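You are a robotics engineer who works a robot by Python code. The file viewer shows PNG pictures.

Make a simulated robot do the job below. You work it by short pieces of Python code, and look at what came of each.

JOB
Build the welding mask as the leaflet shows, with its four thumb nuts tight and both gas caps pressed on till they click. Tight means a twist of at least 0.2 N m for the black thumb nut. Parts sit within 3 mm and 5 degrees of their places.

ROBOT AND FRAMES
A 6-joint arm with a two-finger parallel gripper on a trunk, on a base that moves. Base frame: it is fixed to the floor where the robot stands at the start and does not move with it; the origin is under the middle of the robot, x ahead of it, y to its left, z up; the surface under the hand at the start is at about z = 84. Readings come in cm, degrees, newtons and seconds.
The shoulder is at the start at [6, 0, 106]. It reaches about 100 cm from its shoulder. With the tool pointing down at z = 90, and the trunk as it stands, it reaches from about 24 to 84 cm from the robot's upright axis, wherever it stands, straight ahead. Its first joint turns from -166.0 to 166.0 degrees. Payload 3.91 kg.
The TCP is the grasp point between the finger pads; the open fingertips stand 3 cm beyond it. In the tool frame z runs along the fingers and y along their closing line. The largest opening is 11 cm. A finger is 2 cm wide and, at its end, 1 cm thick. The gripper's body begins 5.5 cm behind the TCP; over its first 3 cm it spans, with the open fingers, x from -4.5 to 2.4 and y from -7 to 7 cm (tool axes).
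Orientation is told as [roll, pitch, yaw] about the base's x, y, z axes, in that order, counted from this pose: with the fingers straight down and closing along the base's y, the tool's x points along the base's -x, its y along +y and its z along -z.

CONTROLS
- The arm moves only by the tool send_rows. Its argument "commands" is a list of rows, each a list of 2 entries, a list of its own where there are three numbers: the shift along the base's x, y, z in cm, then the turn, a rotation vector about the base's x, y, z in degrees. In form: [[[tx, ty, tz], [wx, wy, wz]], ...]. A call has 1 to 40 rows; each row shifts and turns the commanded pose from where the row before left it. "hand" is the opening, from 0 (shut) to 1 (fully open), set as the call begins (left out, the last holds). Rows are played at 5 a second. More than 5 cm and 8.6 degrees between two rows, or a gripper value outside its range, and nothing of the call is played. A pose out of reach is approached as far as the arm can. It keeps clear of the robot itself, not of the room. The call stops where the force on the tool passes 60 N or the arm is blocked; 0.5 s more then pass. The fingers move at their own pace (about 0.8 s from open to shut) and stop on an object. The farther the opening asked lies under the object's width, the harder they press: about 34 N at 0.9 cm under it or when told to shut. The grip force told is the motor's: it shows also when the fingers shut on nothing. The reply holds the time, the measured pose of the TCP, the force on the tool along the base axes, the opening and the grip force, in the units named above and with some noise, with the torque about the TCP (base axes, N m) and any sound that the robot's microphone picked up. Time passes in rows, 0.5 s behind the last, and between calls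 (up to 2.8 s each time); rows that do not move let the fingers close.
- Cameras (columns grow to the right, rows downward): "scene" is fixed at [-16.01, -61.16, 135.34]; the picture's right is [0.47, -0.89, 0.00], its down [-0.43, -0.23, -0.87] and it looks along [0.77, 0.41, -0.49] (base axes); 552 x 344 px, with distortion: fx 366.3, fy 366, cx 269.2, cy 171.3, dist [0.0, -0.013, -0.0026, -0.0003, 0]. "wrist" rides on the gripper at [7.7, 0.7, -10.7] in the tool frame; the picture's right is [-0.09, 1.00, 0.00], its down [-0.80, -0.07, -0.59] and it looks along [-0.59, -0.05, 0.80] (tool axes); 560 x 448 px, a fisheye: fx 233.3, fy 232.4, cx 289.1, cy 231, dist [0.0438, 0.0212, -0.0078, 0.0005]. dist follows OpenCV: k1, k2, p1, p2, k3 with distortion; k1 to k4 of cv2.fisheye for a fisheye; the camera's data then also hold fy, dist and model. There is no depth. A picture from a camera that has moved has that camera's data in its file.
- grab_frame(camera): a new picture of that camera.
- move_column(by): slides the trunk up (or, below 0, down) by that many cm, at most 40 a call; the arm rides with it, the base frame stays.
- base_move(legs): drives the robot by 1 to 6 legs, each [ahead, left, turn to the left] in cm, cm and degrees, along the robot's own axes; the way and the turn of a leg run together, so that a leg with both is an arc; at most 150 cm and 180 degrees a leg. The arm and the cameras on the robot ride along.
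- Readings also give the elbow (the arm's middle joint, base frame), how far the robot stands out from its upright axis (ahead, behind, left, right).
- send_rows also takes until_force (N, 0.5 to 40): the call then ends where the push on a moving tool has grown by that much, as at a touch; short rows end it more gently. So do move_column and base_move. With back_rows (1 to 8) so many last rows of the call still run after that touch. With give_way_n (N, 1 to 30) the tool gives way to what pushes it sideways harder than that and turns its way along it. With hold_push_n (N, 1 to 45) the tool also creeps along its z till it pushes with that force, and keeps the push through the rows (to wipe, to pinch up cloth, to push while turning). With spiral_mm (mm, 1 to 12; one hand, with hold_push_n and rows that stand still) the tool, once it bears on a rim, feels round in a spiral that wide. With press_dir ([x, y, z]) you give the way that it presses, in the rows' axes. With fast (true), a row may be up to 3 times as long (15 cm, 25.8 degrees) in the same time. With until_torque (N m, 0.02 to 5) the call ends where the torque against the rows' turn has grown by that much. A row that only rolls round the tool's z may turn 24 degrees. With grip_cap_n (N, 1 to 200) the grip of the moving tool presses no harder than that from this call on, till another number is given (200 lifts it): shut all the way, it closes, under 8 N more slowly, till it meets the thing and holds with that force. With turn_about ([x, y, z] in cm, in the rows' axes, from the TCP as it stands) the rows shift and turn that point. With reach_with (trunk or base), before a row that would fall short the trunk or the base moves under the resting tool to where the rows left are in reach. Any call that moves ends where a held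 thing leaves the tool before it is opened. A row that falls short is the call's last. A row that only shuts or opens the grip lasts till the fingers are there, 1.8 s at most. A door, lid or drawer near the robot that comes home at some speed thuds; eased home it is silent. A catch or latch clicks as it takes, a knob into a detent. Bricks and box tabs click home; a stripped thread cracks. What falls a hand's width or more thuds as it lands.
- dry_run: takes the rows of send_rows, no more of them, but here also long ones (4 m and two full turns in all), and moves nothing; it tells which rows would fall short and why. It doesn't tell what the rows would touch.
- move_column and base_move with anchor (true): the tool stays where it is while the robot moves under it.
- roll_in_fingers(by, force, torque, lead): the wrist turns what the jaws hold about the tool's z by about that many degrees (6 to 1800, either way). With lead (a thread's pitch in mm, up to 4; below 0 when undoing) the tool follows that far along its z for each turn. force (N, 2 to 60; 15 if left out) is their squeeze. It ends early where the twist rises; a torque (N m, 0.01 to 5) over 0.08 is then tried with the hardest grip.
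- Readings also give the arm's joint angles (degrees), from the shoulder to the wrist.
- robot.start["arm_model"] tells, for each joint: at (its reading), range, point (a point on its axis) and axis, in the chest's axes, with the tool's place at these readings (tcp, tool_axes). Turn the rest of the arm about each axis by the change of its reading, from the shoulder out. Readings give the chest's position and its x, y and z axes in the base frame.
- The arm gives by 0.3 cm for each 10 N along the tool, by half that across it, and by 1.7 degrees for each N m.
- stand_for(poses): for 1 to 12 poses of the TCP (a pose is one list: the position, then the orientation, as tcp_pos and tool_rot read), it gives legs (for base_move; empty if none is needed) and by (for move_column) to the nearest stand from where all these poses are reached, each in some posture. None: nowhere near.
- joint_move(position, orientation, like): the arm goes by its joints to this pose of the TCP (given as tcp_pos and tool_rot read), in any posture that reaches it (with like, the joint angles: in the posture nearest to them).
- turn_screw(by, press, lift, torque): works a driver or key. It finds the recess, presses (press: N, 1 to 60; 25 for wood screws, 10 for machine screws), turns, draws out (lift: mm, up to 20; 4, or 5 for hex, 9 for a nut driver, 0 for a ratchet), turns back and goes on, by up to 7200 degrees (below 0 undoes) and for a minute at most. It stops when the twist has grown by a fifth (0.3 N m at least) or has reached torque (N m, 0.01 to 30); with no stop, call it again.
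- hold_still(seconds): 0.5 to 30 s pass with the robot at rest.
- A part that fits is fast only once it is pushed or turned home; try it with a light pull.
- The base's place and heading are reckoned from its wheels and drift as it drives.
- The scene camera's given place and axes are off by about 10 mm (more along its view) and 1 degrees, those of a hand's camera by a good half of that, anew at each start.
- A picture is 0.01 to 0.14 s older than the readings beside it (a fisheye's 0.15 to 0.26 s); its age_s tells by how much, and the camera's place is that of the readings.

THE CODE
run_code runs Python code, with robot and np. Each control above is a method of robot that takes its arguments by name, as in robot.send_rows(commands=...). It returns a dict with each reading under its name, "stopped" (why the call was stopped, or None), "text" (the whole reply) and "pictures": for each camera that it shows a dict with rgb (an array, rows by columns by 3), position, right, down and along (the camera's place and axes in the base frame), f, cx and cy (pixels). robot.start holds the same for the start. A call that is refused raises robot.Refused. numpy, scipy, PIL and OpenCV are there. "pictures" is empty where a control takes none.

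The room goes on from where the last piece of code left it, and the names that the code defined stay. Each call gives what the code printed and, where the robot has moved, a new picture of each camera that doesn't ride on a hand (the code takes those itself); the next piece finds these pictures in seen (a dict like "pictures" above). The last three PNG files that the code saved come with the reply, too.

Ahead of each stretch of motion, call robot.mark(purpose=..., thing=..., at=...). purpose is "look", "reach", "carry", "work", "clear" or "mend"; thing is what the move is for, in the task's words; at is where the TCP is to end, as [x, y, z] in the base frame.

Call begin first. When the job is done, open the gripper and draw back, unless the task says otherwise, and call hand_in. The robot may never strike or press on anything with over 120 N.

Request:
begin()

```text
The code runs in /workdir/runs/start0.
time: 0.0
tcp_pos: [41.43, -14.29, 114.39]
tool_rot: [0.0, 0.1, 0.0]
ft_force: [-0.2, -0.3, -0.5]
moment: [0.03, -0.01, 0.0]
finger_gap: 11.01
grip_force: 0.0
joint angles: [11.9, 12.1, 0.0, 92.9, 0.0, 75.0, -11.9]
elbow: [10.14, -0.73, 149.1]
trunk travel left (down, up): [-47.5, 6.5]
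robot x, y, heading: [-0.07, -0.05, 0.1]
stands out: [47.2, 28.0, 28.0, 28.0]
chest position: [-0.05, 0.02, 106.03]
chest axes: [[1.0, 0.0, -0.0004], [0.0, 1.0, 0.0003], [0.0004, -0.0003, 1.0]]
at 0 s; pictures: scene
```

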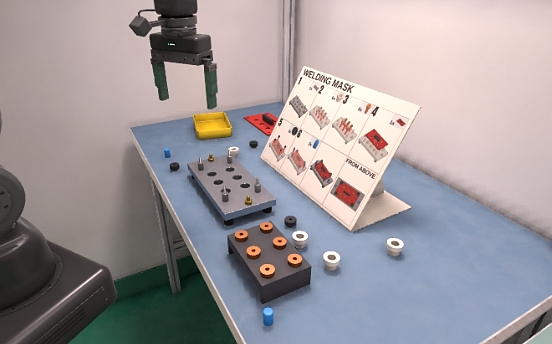

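```python
from PIL import Image
import cv2
print(robot.start.keys())
print({k:v for k,v in robot.start.items() if k not in('pictures',)})
w=robot.grab_frame(camera='wrist')
print(w.keys(), w['pictures'].keys())
p=w['pictures']['wrist']; print({k:v for k,v in p.items() if k!='rgb'})
s=robot.grab_frame(camera='scene')['pictures']['scene']; print({k:v for k,v in s.items() if k!='rgb'})
def save(img,name,sc=2,box=None):
    im=Image.fromarray(img)
    if box: im=im.crop(box)
    im=im.resize((int(im.width*sc),int(im.height*sc)),Image.LANCZOS); im.save(name)
save(p['rgb'],'w.png',2.5); save(s['rgb'],'s.png',3)
```

```text
dict_keys(['stopped', 'text', 'time', 'tcp_pos', 'tool_rot', 'ft_force', 'moment', 'finger_gap', 'grip_force', 'joint angles', 'elbow', 'trunk travel left (down, up)', 'robot x, y, heading', 'stands out', 'chest position', 'chest axes', 'pictures', 'arm_model'])
{'stopped': None, 'text': 'time: 0.0\ntcp_pos: [41.43, -14.29, 114.39]\ntool_rot: [0.0, 0.1, 0.0]\nft_force: [-0.2, -0.3, -0.5]\nmoment: [0.03, -0.01, 0.0]\nfinger_gap: 11.01\ngrip_force: 0.0\njoint angles: [11.9, 12.1, 0.0, 92.9, 0.0, 75.0, -11.9]\nelbow: [10.14, -0.73, 149.1]\ntrunk travel left (down, up): [-47.5, 6.5]\nrobot x, y, heading: [-0.07, -0.05, 0.1]\nstands out: [47.2, 28.0, 28.0, 28.0]\nchest position: [-0.05, 0.02, 106.03]\nchest axes: [[1.0, 0.0, -0.0004], [0.0, 1.0, 0.0003], [0.0004, -0.0003, 1.0]]', 'time': 0.0, 'tcp_pos': [41.43, -14.29, 114.39], 'tool_rot': [0.0, 0.1, 0.0], 'ft_force': [-0.2, -0.3, -0.5], 'moment': [0.03, -0.01, 0.0], 'finger_gap': 11.01, 'grip_force': 0.0, 'joint angles': [11.9, 12.1, 0.0, 92.9, 0.0, 75.0, -11.9], 'elbow': [10.14, -0.73, 149.1], 'trunk travel left (down, up)': [-47.5, 6.5], 'robot x, y, heading': [-0.07, -0.05, 0.1], 'stands out': [47.2, 28.0, 28.0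, 28.0], 'chest position': [-0.05, 0.02, 106.03], 'chest axes': [[1.0, 0.0, -0.0004], [0.0, 1.0, 0.0003], [0.0004, -0.0003, 1.0]], 'arm_model': {'at': [11.94, 12.1, 0.0, 92.86, 0.0, 75.04, -11.94], 'range': [[-164.0, 164.0], [-84.0, 118.0], [0.0, 0.0], [2.0, 152.0], [-164.0, 164.0], [-115.0, 115.0], [-172.0, 172.0]], 'point': [[5.96, 0.03, -17.99], [5.96, 0.03, 0.01], [8.6, -0.52, 12.63], [9.97, -0.81, 43.11], [19.6, -2.85, 35.31], [41.4, -14.11, 29.0], [41.4, -14.11, 22.0]], 'axis': [[0.0004, -0.0003, -1.0], [0.2069, 0.9784, -0.0002], [0.0, 0.0, 0.0], [0.2069, 0.9784, -0.0002], [0.9453, -0.2, -0.2578], [0.2069, 0.9784, -0.0003], [0.0004, -0.0004, -1.0]], 'slides': [False, False, False, False, False, False, False], 'tcp': [41.4, -14.12, 8.5], 'tool_axes': [[-1.0, 0.0, -0.0004], [0.0, 1.0, -0.0004], [0.0004, -0.0004, -1.0]]}}
dict_keys(['stopped', 'text', 'taken', 'pictures']) dict_keys(['wrist'])
{'position': array([ 33.75, -13.4 , 125.28]), 'right': array([ 8.850e-02,  9.961e-01, -6.000e-04]), 'down': array([ 0.8015, -0.0708,  0.5937]), 'along': array([ 0.5913, -0.053 , -0.8047]), 'f': 233.3, 'cx': 289.1, 'cy': 231.0, 'fy': 232.4, 'dist': array([ 0.0438,  0.0212, -0.0078,  0.0005]), 'model': 'fisheye', 'age_s': 0.202}
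{'position': array([-16.01, -61.16, 135.34]), 'right': array([ 0.4655, -0.885 ,  0.    ]), 'down': array([-0.4328, -0.2276, -0.8723]), 'along': array([ 0.772 ,  0.4061, -0.489 ]), 'f': 366.3, 'cx': 269.2, 'cy': 171.3, 'fy': 366.0, 'dist': array([ 0.    , -0.013 , -0.0026, -0.0003,  0.    ]), 'model': 'radial', 'age_s': 0.053}
at 0 s; pictures: w.png, s.png
```

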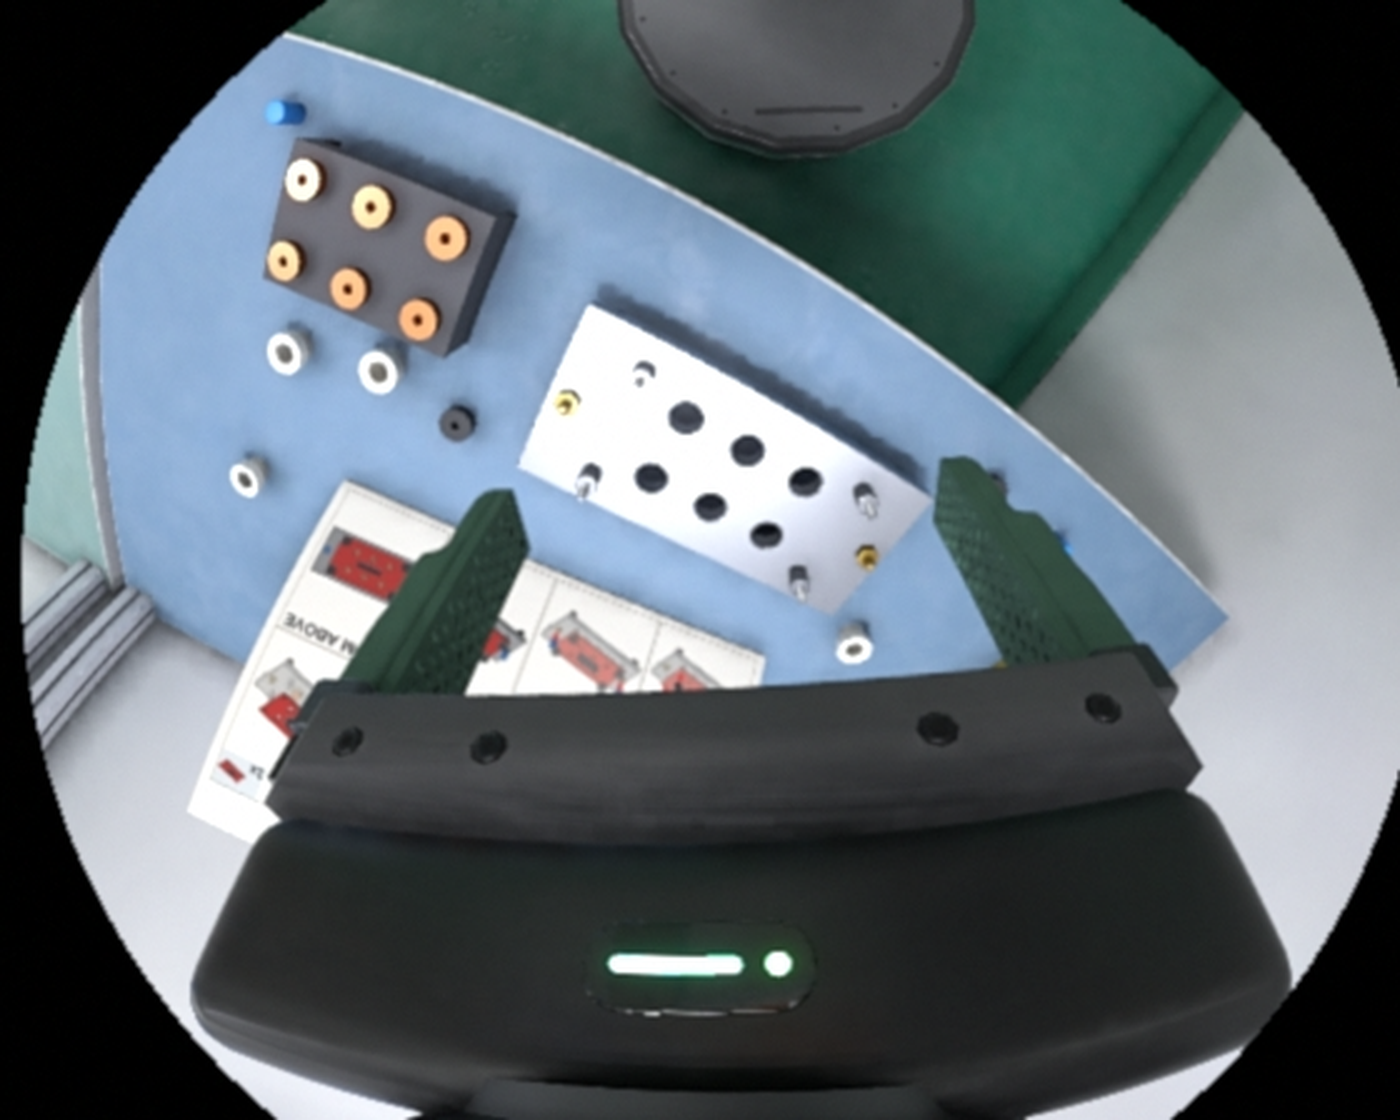

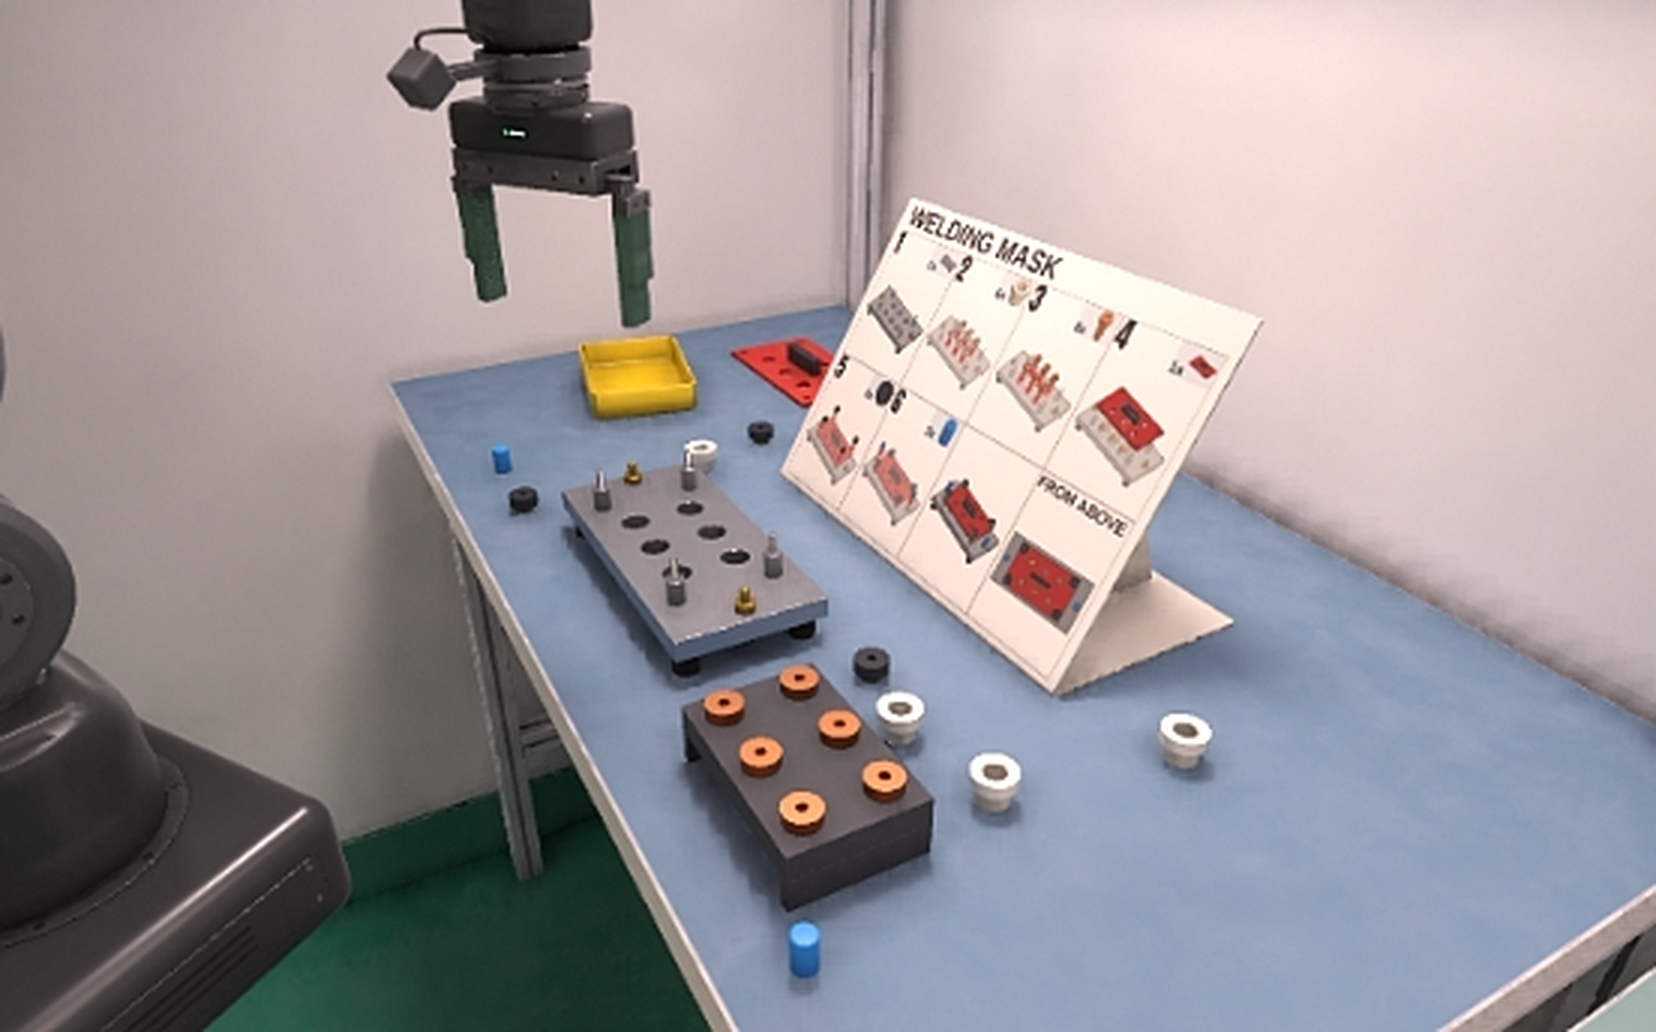

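```python
def grab(cam,n=1):
    ps=[robot.grab_frame(camera=cam)['pictures'][cam] for i in range(n)]
    p=dict(ps[-1]); p['rgb']=np.mean([q['rgb'].astype(float) for q in ps],0).round().astype(np.uint8)
    return p
S0=grab('scene',10); W0=grab('wrist',6)
save(S0['rgb'],'a.png',8,(255,55,430,240))
src=np.float32([[911/3,198/3],[1263/3,319/3],[1056/3,693/3],[781/3,470/3]])-0.33
dst=np.float32([[0,0],[1600,0],[1600,1100],[0,1100]])
H=cv2.getPerspectiveTransform(src,dst)
Image.fromarray(cv2.warpPerspective(S0['rgb'],H,(1600,1100),flags=cv2.INTER_CUBIC)).save('b.png')
save(S0['rgb'],'c.png',8,(150,100,300,230))
```

```text
at 0 s; pictures: a.png, b.png, c.png
```

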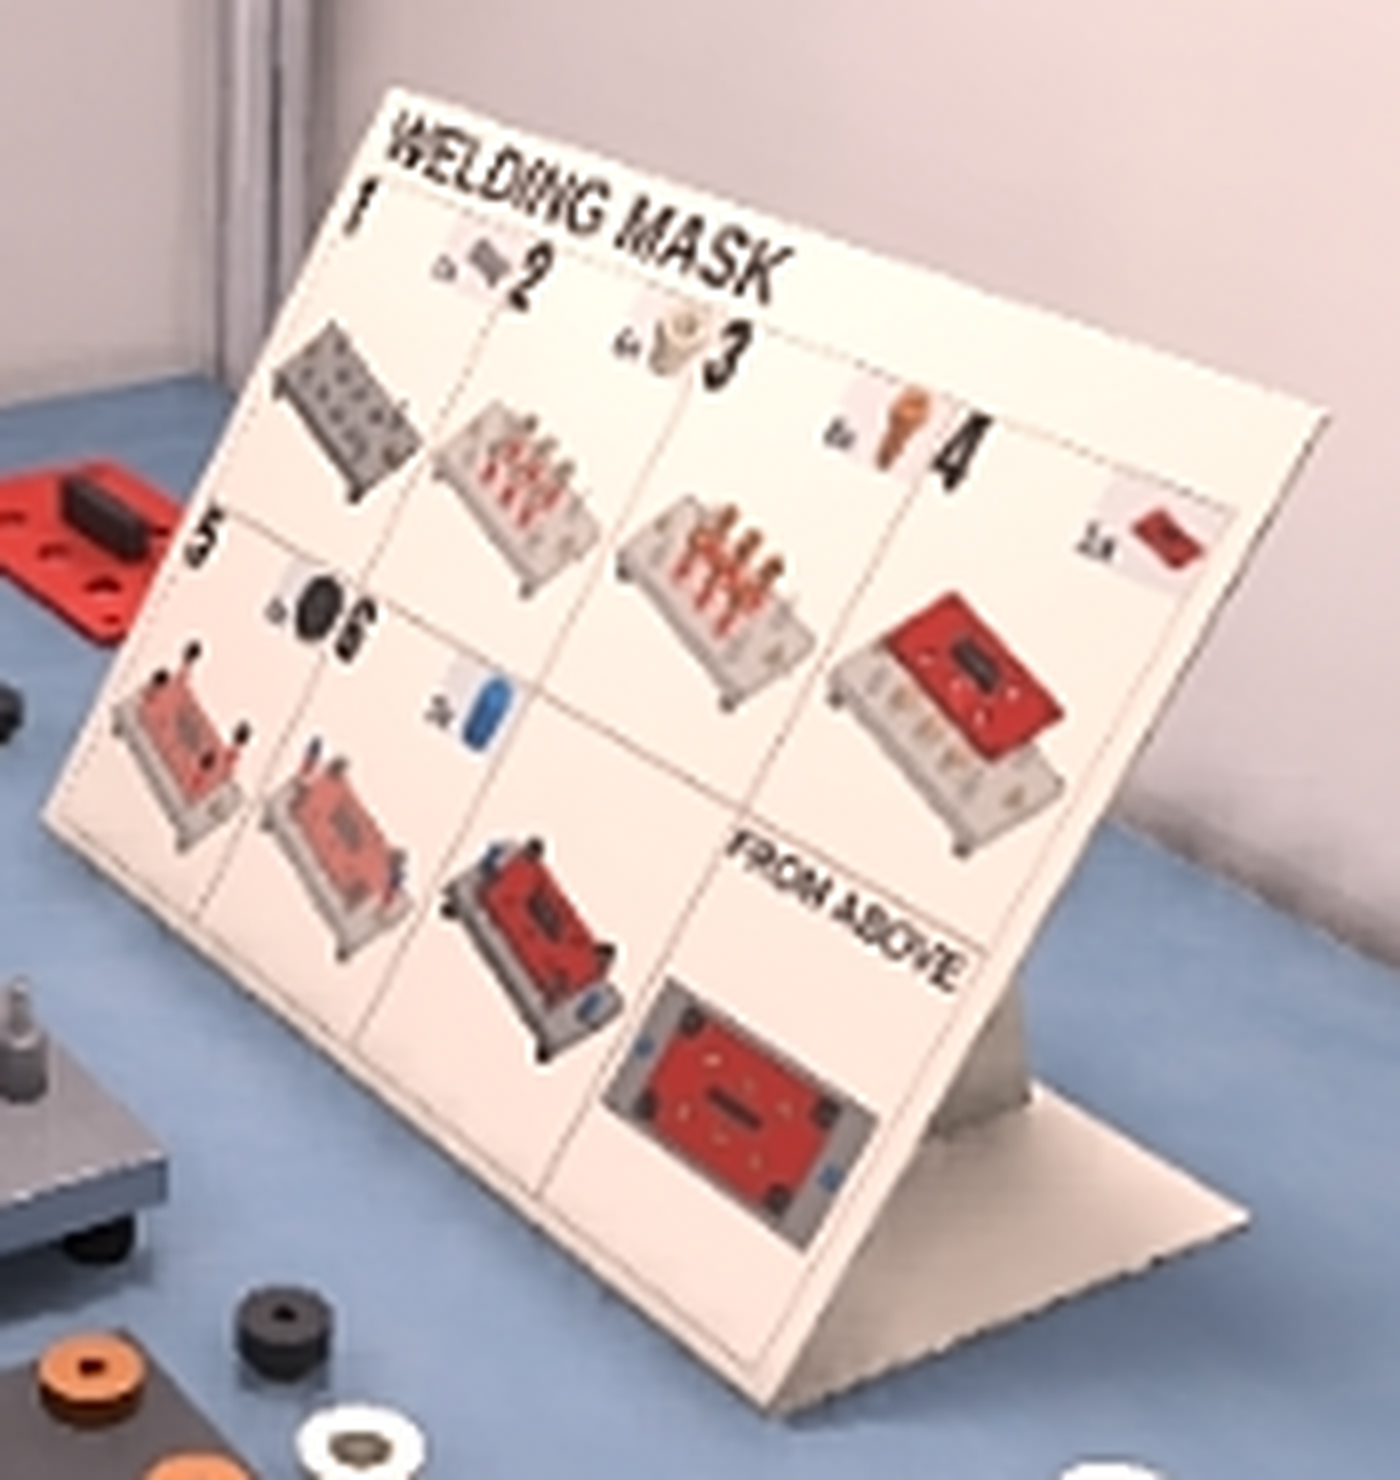

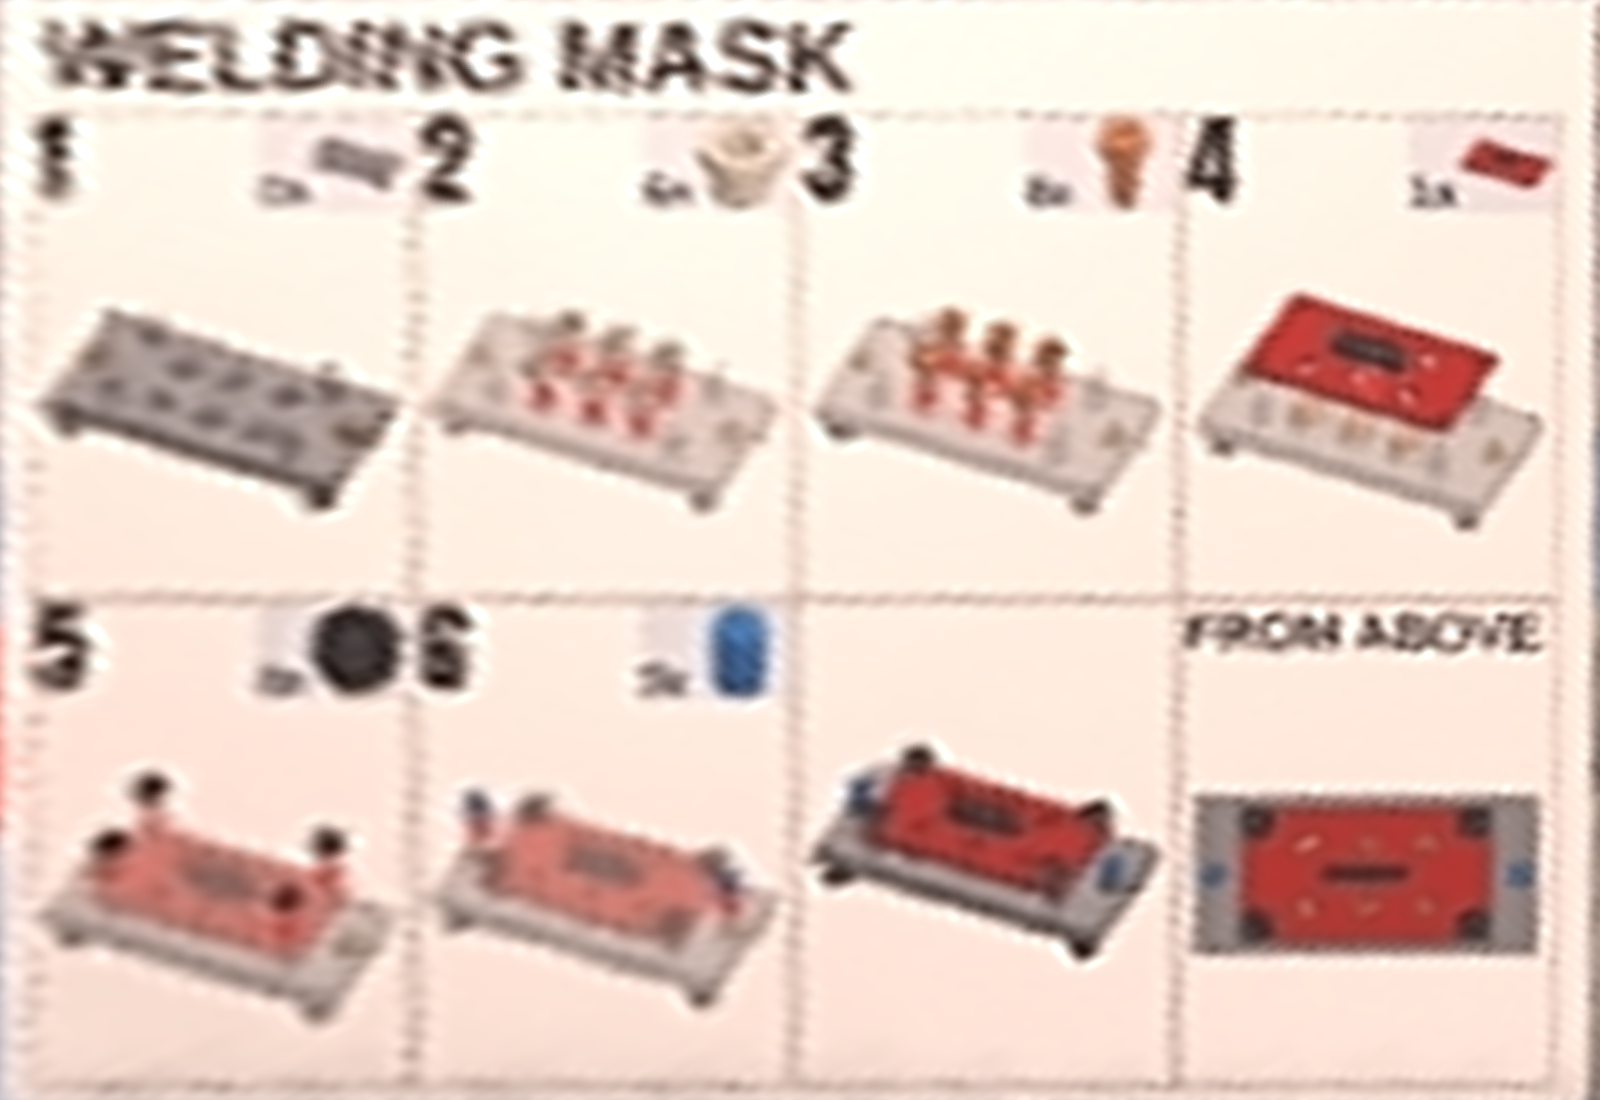

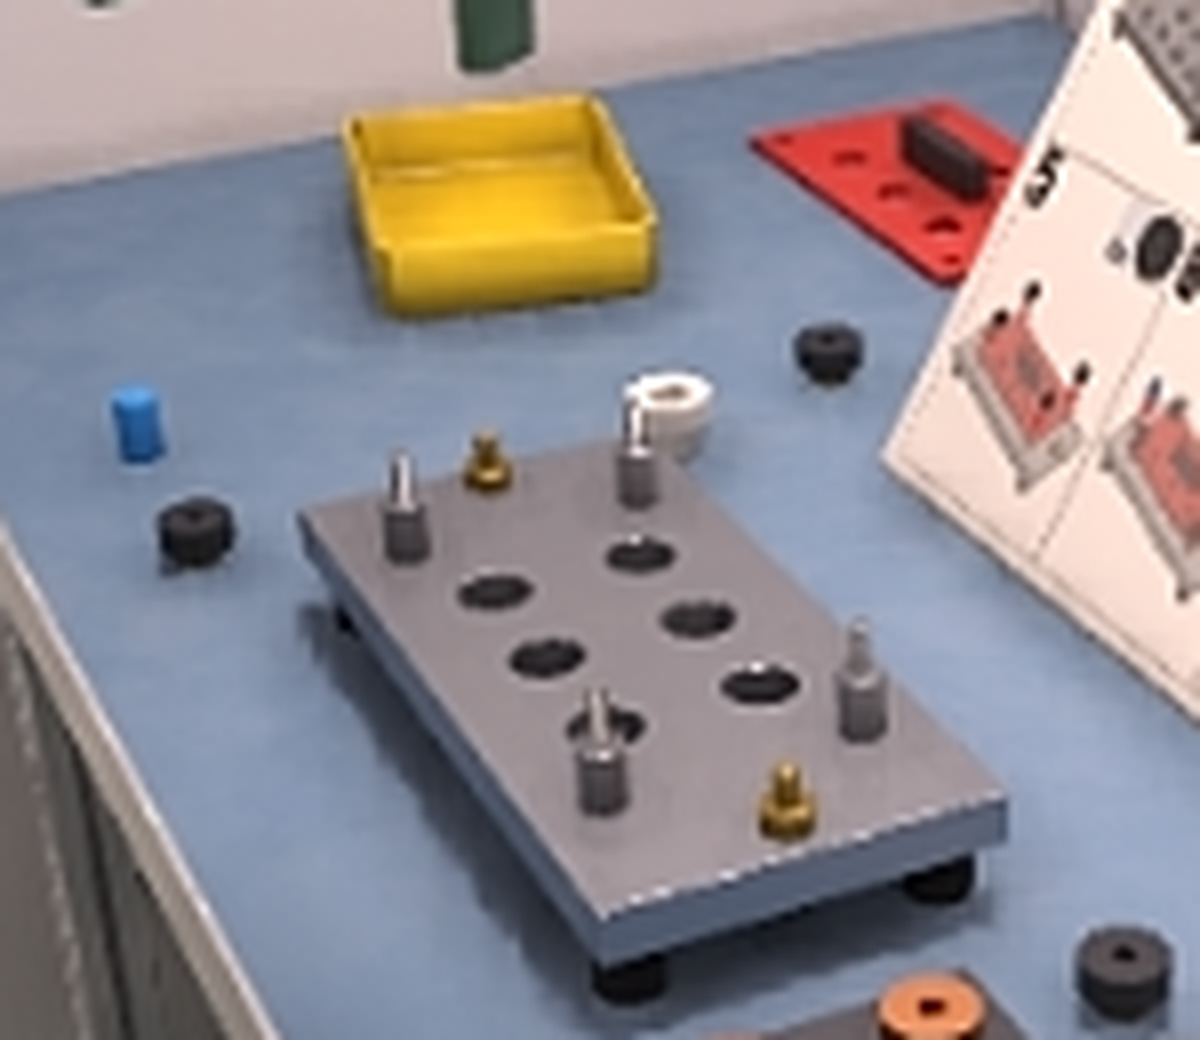

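```python
from scipy.spatial.transform import Rotation as Rot
from scipy.optimize import least_squares
np.set_printoptions(precision=2,suppress=True,linewidth=160)
def camR(p):
    R=np.array([p['right'],p['down'],p['along']],float)
    u,s,vt=np.linalg.svd(R); return u@vt
def Kof(p): return np.array([[p['f'],0,p['cx']],[0,p.get('fy',p['f']),p['cy']],[0,0,1.]])
def ray(p,uv):
    uv=np.array(uv,float).reshape(-1,1,2)
    if p['model']=='fisheye':
        x=(uv[:,0,0]-p['cx'])/p['f']; y=(uv[:,0,1]-p['cy'])/p['fy']
        td=np.hypot(x,y); t=td.copy(); k=p['dist']
        for i in range(15):
            f=t*(1+k[0]*t**2+k[1]*t**4+k[2]*t**6+k[3]*t**8)-td
            df=1+3*k[0]*t**2+5*k[1]*t**4+7*k[2]*t**6+9*k[3]*t**8
            t-=f/df
        s=np.sin(t)/np.maximum(td,1e-9)
        d=np.c_[x*s,y*s,np.cos(t)]
    else:
        n=cv2.undistortPoints(uv,Kof(p),np.array(p['dist'])).reshape(-1,2)
        d=np.c_[n,np.ones(len(n))]
    d=d@camR(p); d/=np.linalg.norm(d,axis=1)[:,None]
    return d if len(d)>1 else d[0]
def proj(p,X):
    X=np.array(X,float); one=X.ndim==1
    c=(X.reshape(-1,3)-p['position'])@camR(p).T
    if p['model']=='fisheye':
        r=np.hypot(c[:,0],c[:,1]); t=np.arctan2(r,c[:,2]); k=p['dist']
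        td=t*(1+k[0]*t**2+k[1]*t**4+k[2]*t**6+k[3]*t**8)
        s=td/np.maximum(r,1e-9)
        uv=np.c_[p['cx']+p['f']*c[:,0]*s,p['cy']+p['fy']*c[:,1]*s]
    else:
        x=c[:,0]/c[:,2]; y=c[:,1]/c[:,2]; k1,k2,p1,p2,k3=p['dist']; r2=x*x+y*y
        g=1+k1*r2+k2*r2**2+k3*r2**3
        xd=x*g+2*p1*x*y+p2*(r2+2*x*x); yd=y*g+p1*(r2+2*y*y)+2*p2*x*y
        uv=np.c_[p['cx']+p['f']*xd,p['cy']+p['fy']*yd]
    return uv[0] if one else uv
def onz(p,uv,z):
    d=ray(p,uv); d=np.atleast_2d(d); t=(z-p['position'][2])/d[:,2]
    X=p['position']+d*t[:,None]; return X if len(X)>1 else X[0]
def tri(obs):
    A=np.zeros((3,3));b=np.zeros(3)
    for p,uv in obs:
        d=ray(p,uv);M=np.eye(3)-np.outer(d,d);A+=M;b+=M@p['position']
    X=np.linalg.solve(A,b)
    return X,[np.round(proj(p,X)-uv,1) for p,uv in obs]
def c8(x,y,o=(150,100),s=8): return (o[0]+x/s-0.5,o[1]+y/s-0.5)
def w25(x,y): return (x/2.5-0.5,y/2.5-0.5)
def s3(x,y): return (x/3-0.5,y/3-0.5)
pairs={'h1':(c8(604,726),w25(686,417)),'h2':(c8(547,657),w25(747,450)),'h3':(c8(495,592),w25(805,481)),
'h4':(c8(761,685),w25(651,478)),'h5':(c8(698,619),w25(710,506)),'h6':(c8(640,555),w25(766,534)),
'c1':(s3(801,807),w25(302,179)),'c2':(s3(760,751),w25(370,207)),'c3':(s3(724,703),w25(445,238)),
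'c4':(s3(884,776),w25(283,261)),'c5':(s3(839,724),w25(348,288)),'c6':(s3(799,678),w25(418,320)),
'b1':(s3(994,771),w25(286,354)),'b2':(s3(900,708),w25(379,372)),'b3':(s3(1185,730),w25(245,480)),'b4':(c8(668,392),w25(853,649)),
'n1':(s3(871,657),w25(455,425)),'cap1':(s3(804,932),w25(277,112)),
'pc1':(c8(604,916),w25(592,305)),'pc2':(c8(1005,795),w25(520,466)),'pc3':(c8(298,514),w25(932,497))}
for k,(a,b) in pairs.items(): print(k,*tri([(S0,a),(W0,b)]))
for k,uv in {'cap2':s3(501,468),'n2':s3(523,505),'n3':s3(761,438),'red':s3(805,365),'tray':s3(640,395),'lf1':s3(781,470),'lf2':s3(1056,693),'lfback':s3(1232,621),'tabc':s3(391,385),'tabc2':s3(845,305),'tabe':s3(728,1030),'tabr':s3(1650,712),'tabr2':s3(1470,1030)}.items(): print(k,onz(S0,uv,84))
def topview(p,z,x0,x1,y0,y1,res=0.05):
    xs=np.arange(x1,x0,-res); ys=np.arange(y1,y0,-res)
    X,Y=np.meshgrid(xs,ys,indexing='ij')
    uv=proj(p,np.c_[X.ravel(),Y.ravel(),np.full(X.size,z)]).astype(np.float32)
    return cv2.remap(p['rgb'],uv[:,0].reshape(X.shape),uv[:,1].reshape(X.shape),cv2.INTER_CUBIC)
Image.fromarray(topview(S0,84,10,100,-70,70,0.1)).save('a.png')
Image.fromarray(topview(W0,84,10,100,-70,70,0.1)).save('b.png')
```

```text
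h1 [ 46.86 -16.68  87.63] [array([ 3.1, -1.5]), array([ 2.8, -4.1])]
h2 [ 49.66 -12.71  87.53] [array([ 3.2, -1.6]), array([ 3. , -4.3])]
h3 [52.46 -8.69 87.44] [array([ 3.2, -1.5]), array([ 3. , -4.1])]
h4 [ 51.1  -19.71  87.79] [array([ 2.9, -1.9]), array([ 2.5, -4.1])]
h5 [ 53.76 -15.75  87.75] [array([ 2.9, -1.8]), array([ 2.6, -4.2])]
h6 [ 56.46 -11.78  87.81] [array([ 2.9, -1.8]), array([ 2.6, -4.2])]
c1 [ 26.31 -38.93  89.24] [array([ 2.9, -1.5]), array([ 1.9, -3.1])]
c2 [ 29.49 -34.41  89.23] [array([ 3.1, -1.5]), array([ 2.2, -3.5])]
c3 [ 32.64 -29.88  89.08] [array([ 3.1, -1.5]), array([ 2.4, -3.7])]
c4 [ 31.   -42.11  89.27] [array([ 2.6, -1.8]), array([ 1.8, -3. ])]
c5 [ 34.11 -37.55  89.24] [array([ 2.6, -1.7]), array([ 1.9, -3.2])]
c6 [ 37.29 -33.01  89.2 ] [array([ 2.9, -1.8]), array([ 2.2, -3.7])]
b1 [ 37.59 -46.96  86.41] [array([ 2.1, -1.7]), array([ 1.4, -2.4])]
b2 [ 40.72 -39.04  86.39] [array([ 2.3, -1.7]), array([ 1.6, -2.9])]
b3 [ 47.11 -57.02  86.61] [array([ 1.4, -1.5]), array([ 0.9, -1.7])]
b4 [69.8  -4.38 86.8 ] [array([ 2.8, -2.2]), array([ 2.3, -4.3])]
n1 [ 46.   -34.42  85.78] [array([ 2.3, -1.8]), array([ 1.7, -3.1])]
cap1 [ 20.56 -42.06  86.25] [array([ 2.4, -1.1]), array([ 1.3, -2.2])]
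pc1 [ 38.74 -21.9   87.29] [array([ 2.7, -1.2]), array([ 2.3, -3.3])]
pc2 [ 49.12 -29.18  87.75] [array([ 2.6, -2. ]), array([ 2.1, -3.8])]
pc3 [54.88  1.45 86.61] [array([ 3.5, -1. ]), array([ 3.4, -3.9])]
cap2 [59.05 14.33 84.  ]
n2 [53.9   7.02 84.  ]
n3 [77.91 -5.82 84.  ]
red [99.2   0.03 84.  ]
tray [81.56 12.83 84.  ]
lf1 [ 72.17 -11.5   84.  ]
lf2 [ 49.67 -47.31  84.  ]
lfback [ 65.43 -57.3   84.  ]
tabc [69.98 41.24 84.  ]
tabc2 [122.67   5.9   84.  ]
tabe [ 14.46 -40.36  84.  ]
tabr [ 67.38 -86.3   84.  ]
tabr2 [ 32.31 -74.71  84.  ]
at 0 s; pictures: a.png, b.png
```

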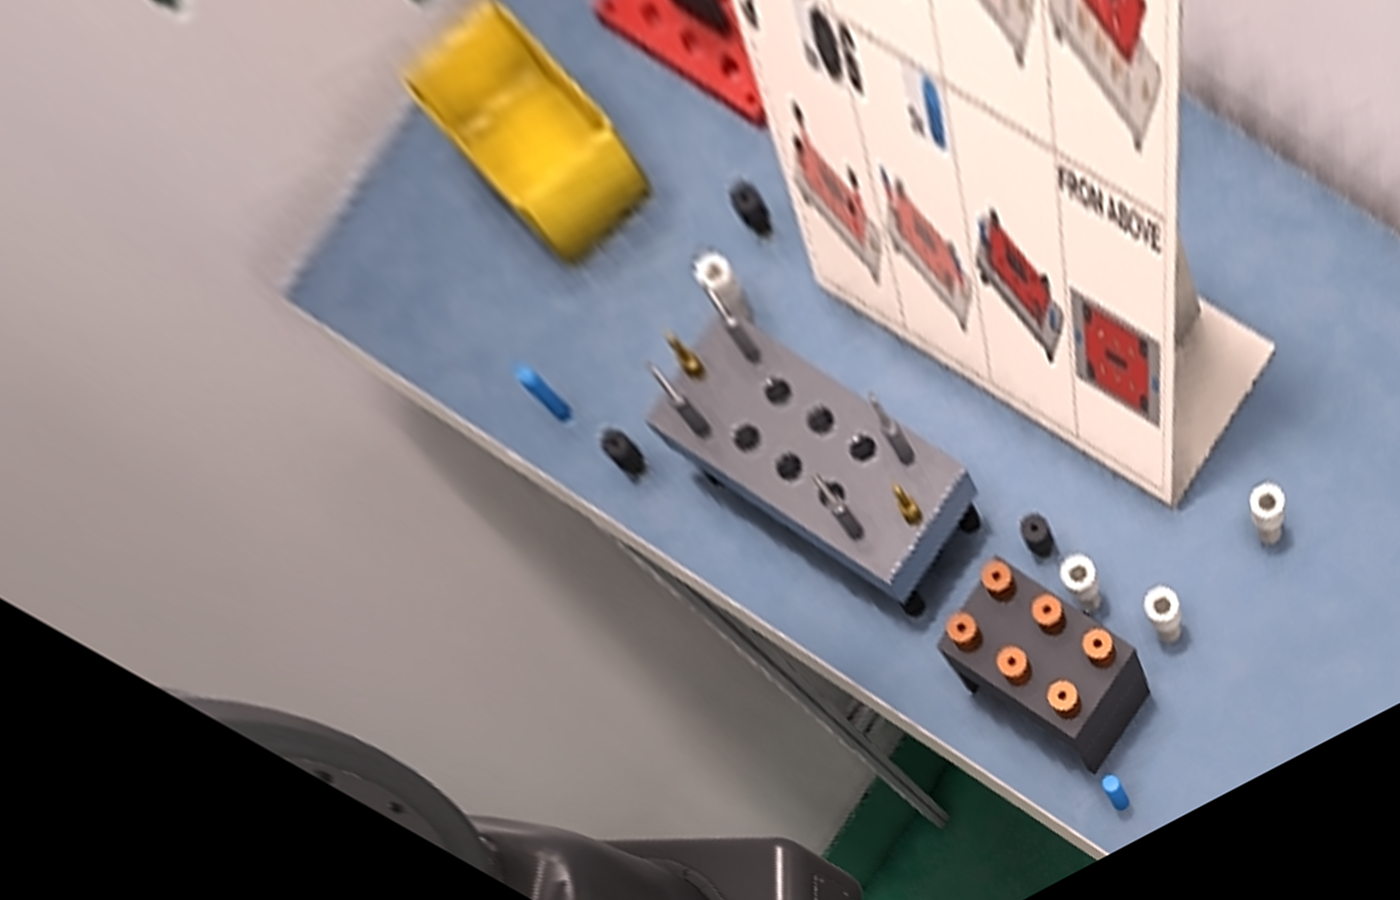

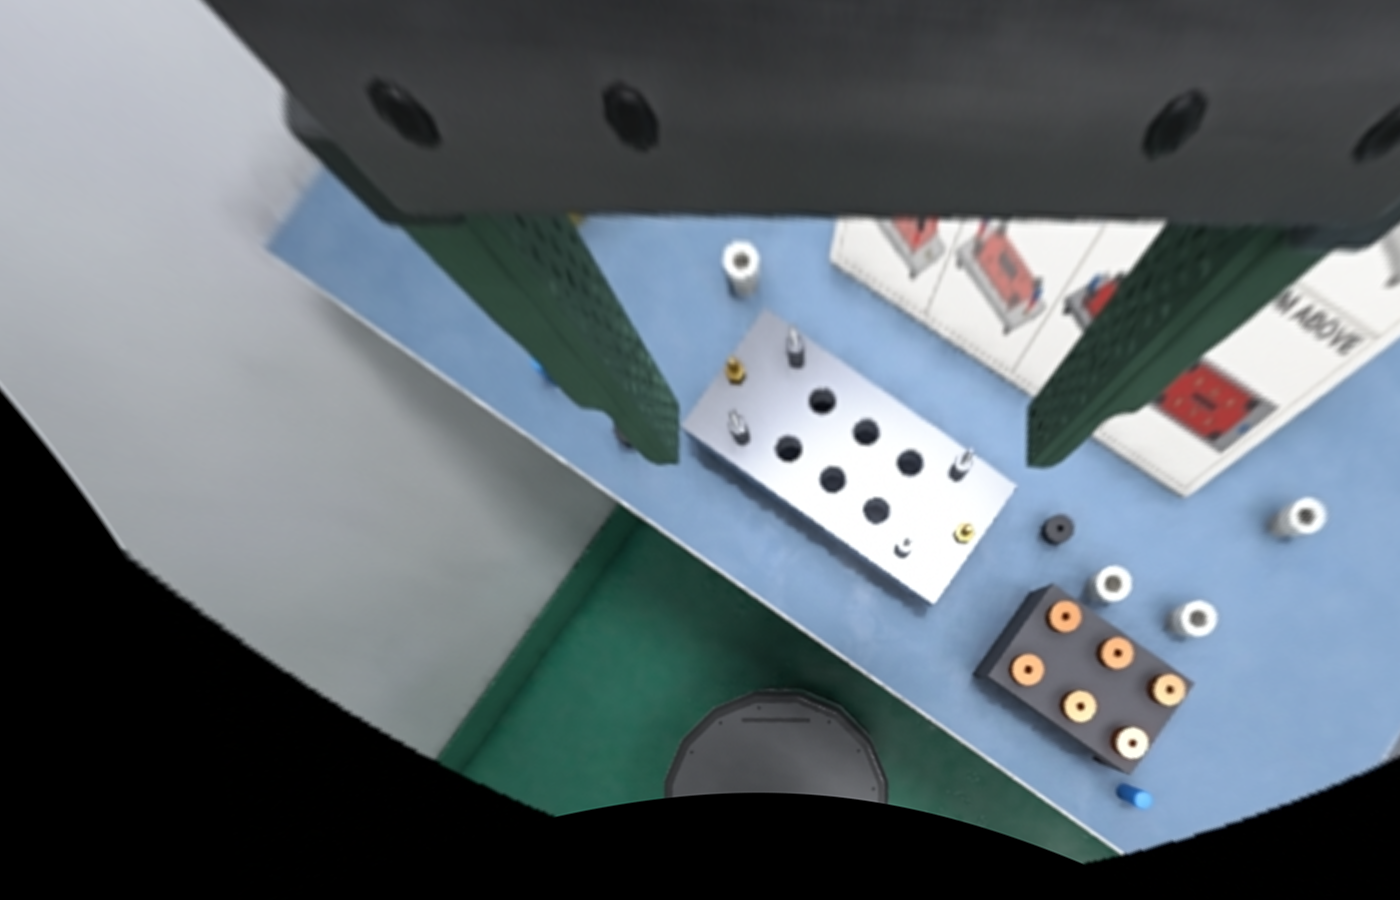

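```python
save(S0['rgb'],'a.png',9,(215,205,415,335))
save(W0['rgb'],'b.png',7,(195,110,385,275))
# leaflet top corners (assume a rectangle)
A=onz(S0,s3(781,470),84);B=onz(S0,s3(1056,693),84)
e=(A-B)/np.linalg.norm(A-B)
for P0,uv in((A,s3(911,198)),(B,s3(1263,319))):
    d=ray(S0,uv); t=((P0-S0['position'])@e)/(d@e); print(S0['position']+t*d)
print(robot.dry_run(commands=[[[-4,-32.7,-14],[0,0,-35]]])['text'])
```

```text
[ 84.73 -19.39 109.9 ]
[ 62.05 -55.08 110.35]
every row is in reach
at 0 s; pictures: scene, a.png, b.png
```

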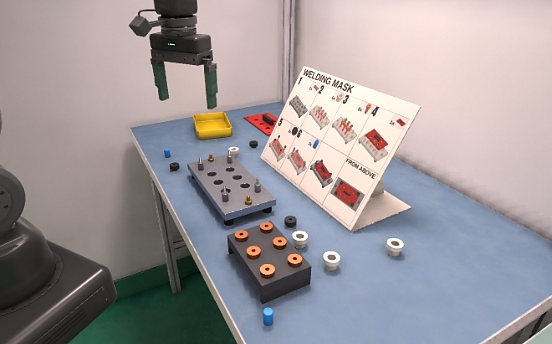

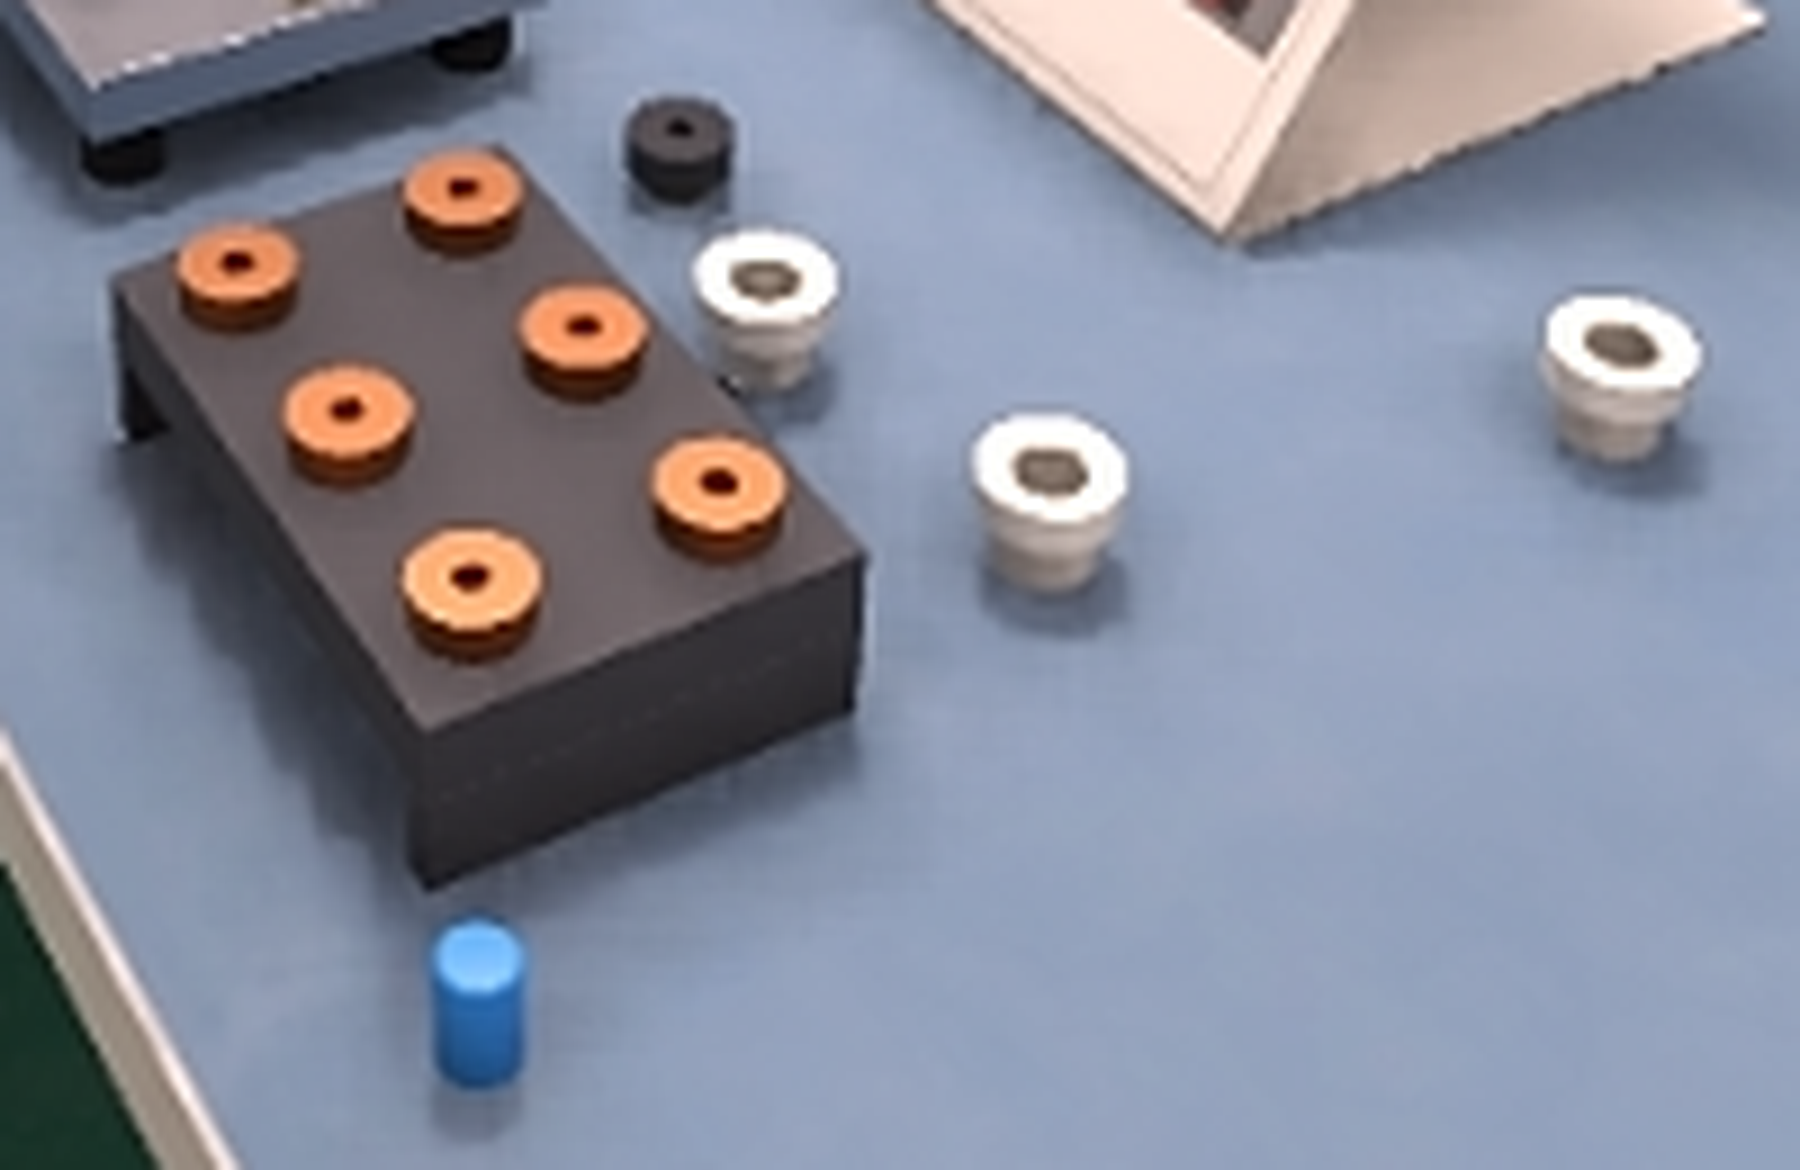

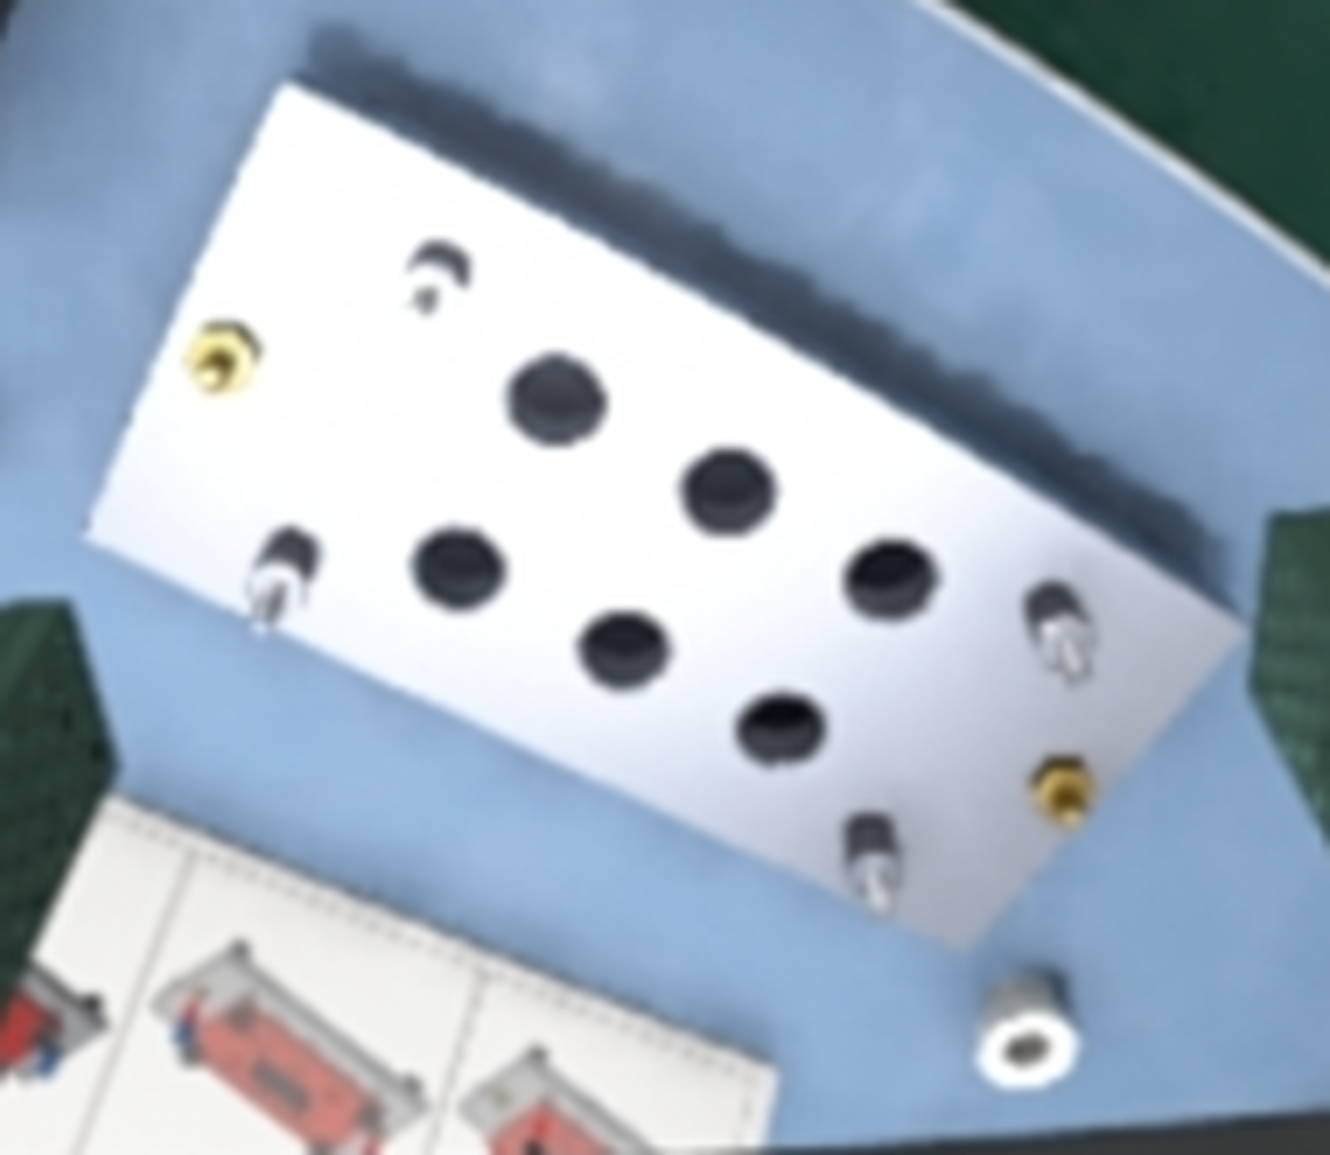

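```python
R0=np.diag([-1.,1,-1])
def Rtool(rpy): return Rot.from_euler('xyz',rpy,degrees=True).as_matrix()@R0
st={'r':robot.start,'pos':np.array(robot.start['tcp_pos'],float),'rot':Rot.identity()}
def brief(r):
    print({k:r.get(k) for k in('time','tcp_pos','tool_rot','ft_force','moment','finger_gap','grip_force','stopped')})
    ex=[l for l in r['text'].split('\n') if not l.startswith(('time','tcp_pos','tool_rot','ft_force','moment','finger_gap','grip_force','joint angles','elbow','trunk travel','robot x','stands out','chest'))]
    if ex: print('  ',ex)
def sync(r):
    st['r']=r; st['pos']=np.array(r['tcp_pos'],float); st['rot']=Rot.from_euler('xyz',r['tool_rot'],degrees=True)
def mkrows(wps,vmax=4.0,wmax=7.5,acc=1.6,blend=3.0,vend=None):
    # wps: list of (pos, yaw or rpy); rounded corners, eased start and end
    P=[st['pos'].copy()];Q=[st['rot']]
    for p,y in wps:
        P.append(np.array(p,float)); Q.append(Q[-1] if y is None else Rot.from_euler('xyz',[0,0,y] if np.isscalar(y) else y,degrees=True))
    rv=[np.zeros(3)]
    for i in range(1,len(Q)): rv.append(rv[-1]+np.degrees((Q[i]*Q[i-1].inv()).as_rotvec()))
    X=np.c_[np.array(P),np.array(rv)]
    def L(a,b): return max(np.linalg.norm(b[:3]-a[:3]),np.linalg.norm(b[3:]-a[3:])*vmax/wmax,1e-6)
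    pts=[X[0]]
    for i in range(1,len(X)-1):
        l1=L(X[i-1],X[i]);l2=L(X[i],X[i+1])
        a=X[i]+(X[i-1]-X[i])*min(blend/l1,0.5); b=X[i]+(X[i+1]-X[i])*min(blend/l2,0.5)
        for t in np.linspace(0,1,9): pts.append((1-t)**2*a+2*t*(1-t)*X[i]+t*t*b)
    pts.append(X[-1]); pts=np.array(pts)
    s=np.r_[0,np.cumsum([L(pts[i],pts[i+1]) for i in range(len(pts)-1)])]
    n=1
    ae=acc if vend is None else vend
    while True:
        v=np.array([min(vmax,acc*(k+0.7),ae*(n-k-0.4)) for k in range(n)])
        if v.sum()>=s[-1]: break
        n+=1
    ss=np.r_[0,np.cumsum(v)]*s[-1]/v.sum()
    Y=np.array([np.interp(ss,s,pts[:,j]) for j in range(6)]).T
    D=np.diff(Y,axis=0)
    return [[d[:3].round(4).tolist(),d[3:].round(4).tolist()] for d in D],P[-1],Q[-1]
def go(wps,hand=None,quiet=False,vmax=4.0,wmax=7.5,acc=1.6,blend=3.0,vend=None,still=0,**kw):
    rows,pe,qe=mkrows(wps,vmax,wmax,acc,blend,vend)
    rows+= [[[0,0,0],[0,0,0]]]*still
    if hand is not None: kw['hand']=hand
    r=robot.send_rows(commands=rows,**kw)
    sync(r)
    if r['stopped'] is None and np.linalg.norm(st['pos']-pe)<0.6 and not('hold_push_n' in kw): st['pos']=pe; st['rot']=qe
    if not quiet: brief(r)
    return r
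views=[]
def look(name,n=3):
    p=grab('wrist',n); p['name']=name; p['r']=st['r']; views.append(p); return p
W0['name']='W0';W0['r']=robot.start;views.append(W0)
YAW=-35.0
robot.mark(purpose='reach',thing='white bush',at=[37.6,-47,88.6])
go([([39.4,-31,107],-18)],hand=0.47)
W1=look('W1')
go([([37.6,-47,97],YAW)])
W2=look('W2')
print(W1['position'],W2['position'])
save(W1['rgb'],'a.png',2.5);save(W2['rgb'],'b.png',2.5)
```

```text
{'time': 2.5, 'tcp_pos': [39.5, -31.02, 107.15], 'tool_rot': [0.1, 0.0, -18.0], 'ft_force': [0.3, 0.2, 0.2], 'moment': [0.02, 0.0, 0.0], 'finger_gap': 5.17, 'grip_force': 0.1, 'stopped': None}
   ["joints allow a turn about the tool's z of: [180.0, -150.0]"]
{'time': 4.4, 'tcp_pos': [37.62, -46.86, 97.02], 'tool_rot': [0.0, 0.0, -35.0], 'ft_force': [-0.3, 0.5, -0.3], 'moment': [-0.03, 0.01, -0.04], 'finger_gap': 5.17, 'grip_force': 0.1, 'stopped': None}
   ["joints allow a turn about the tool's z of: [180.0, -150.0]"]
[ 32.32 -27.89 117.94] [ 31.6  -41.53 107.96]
at 4 s; pictures: scene, a.png, b.png
```

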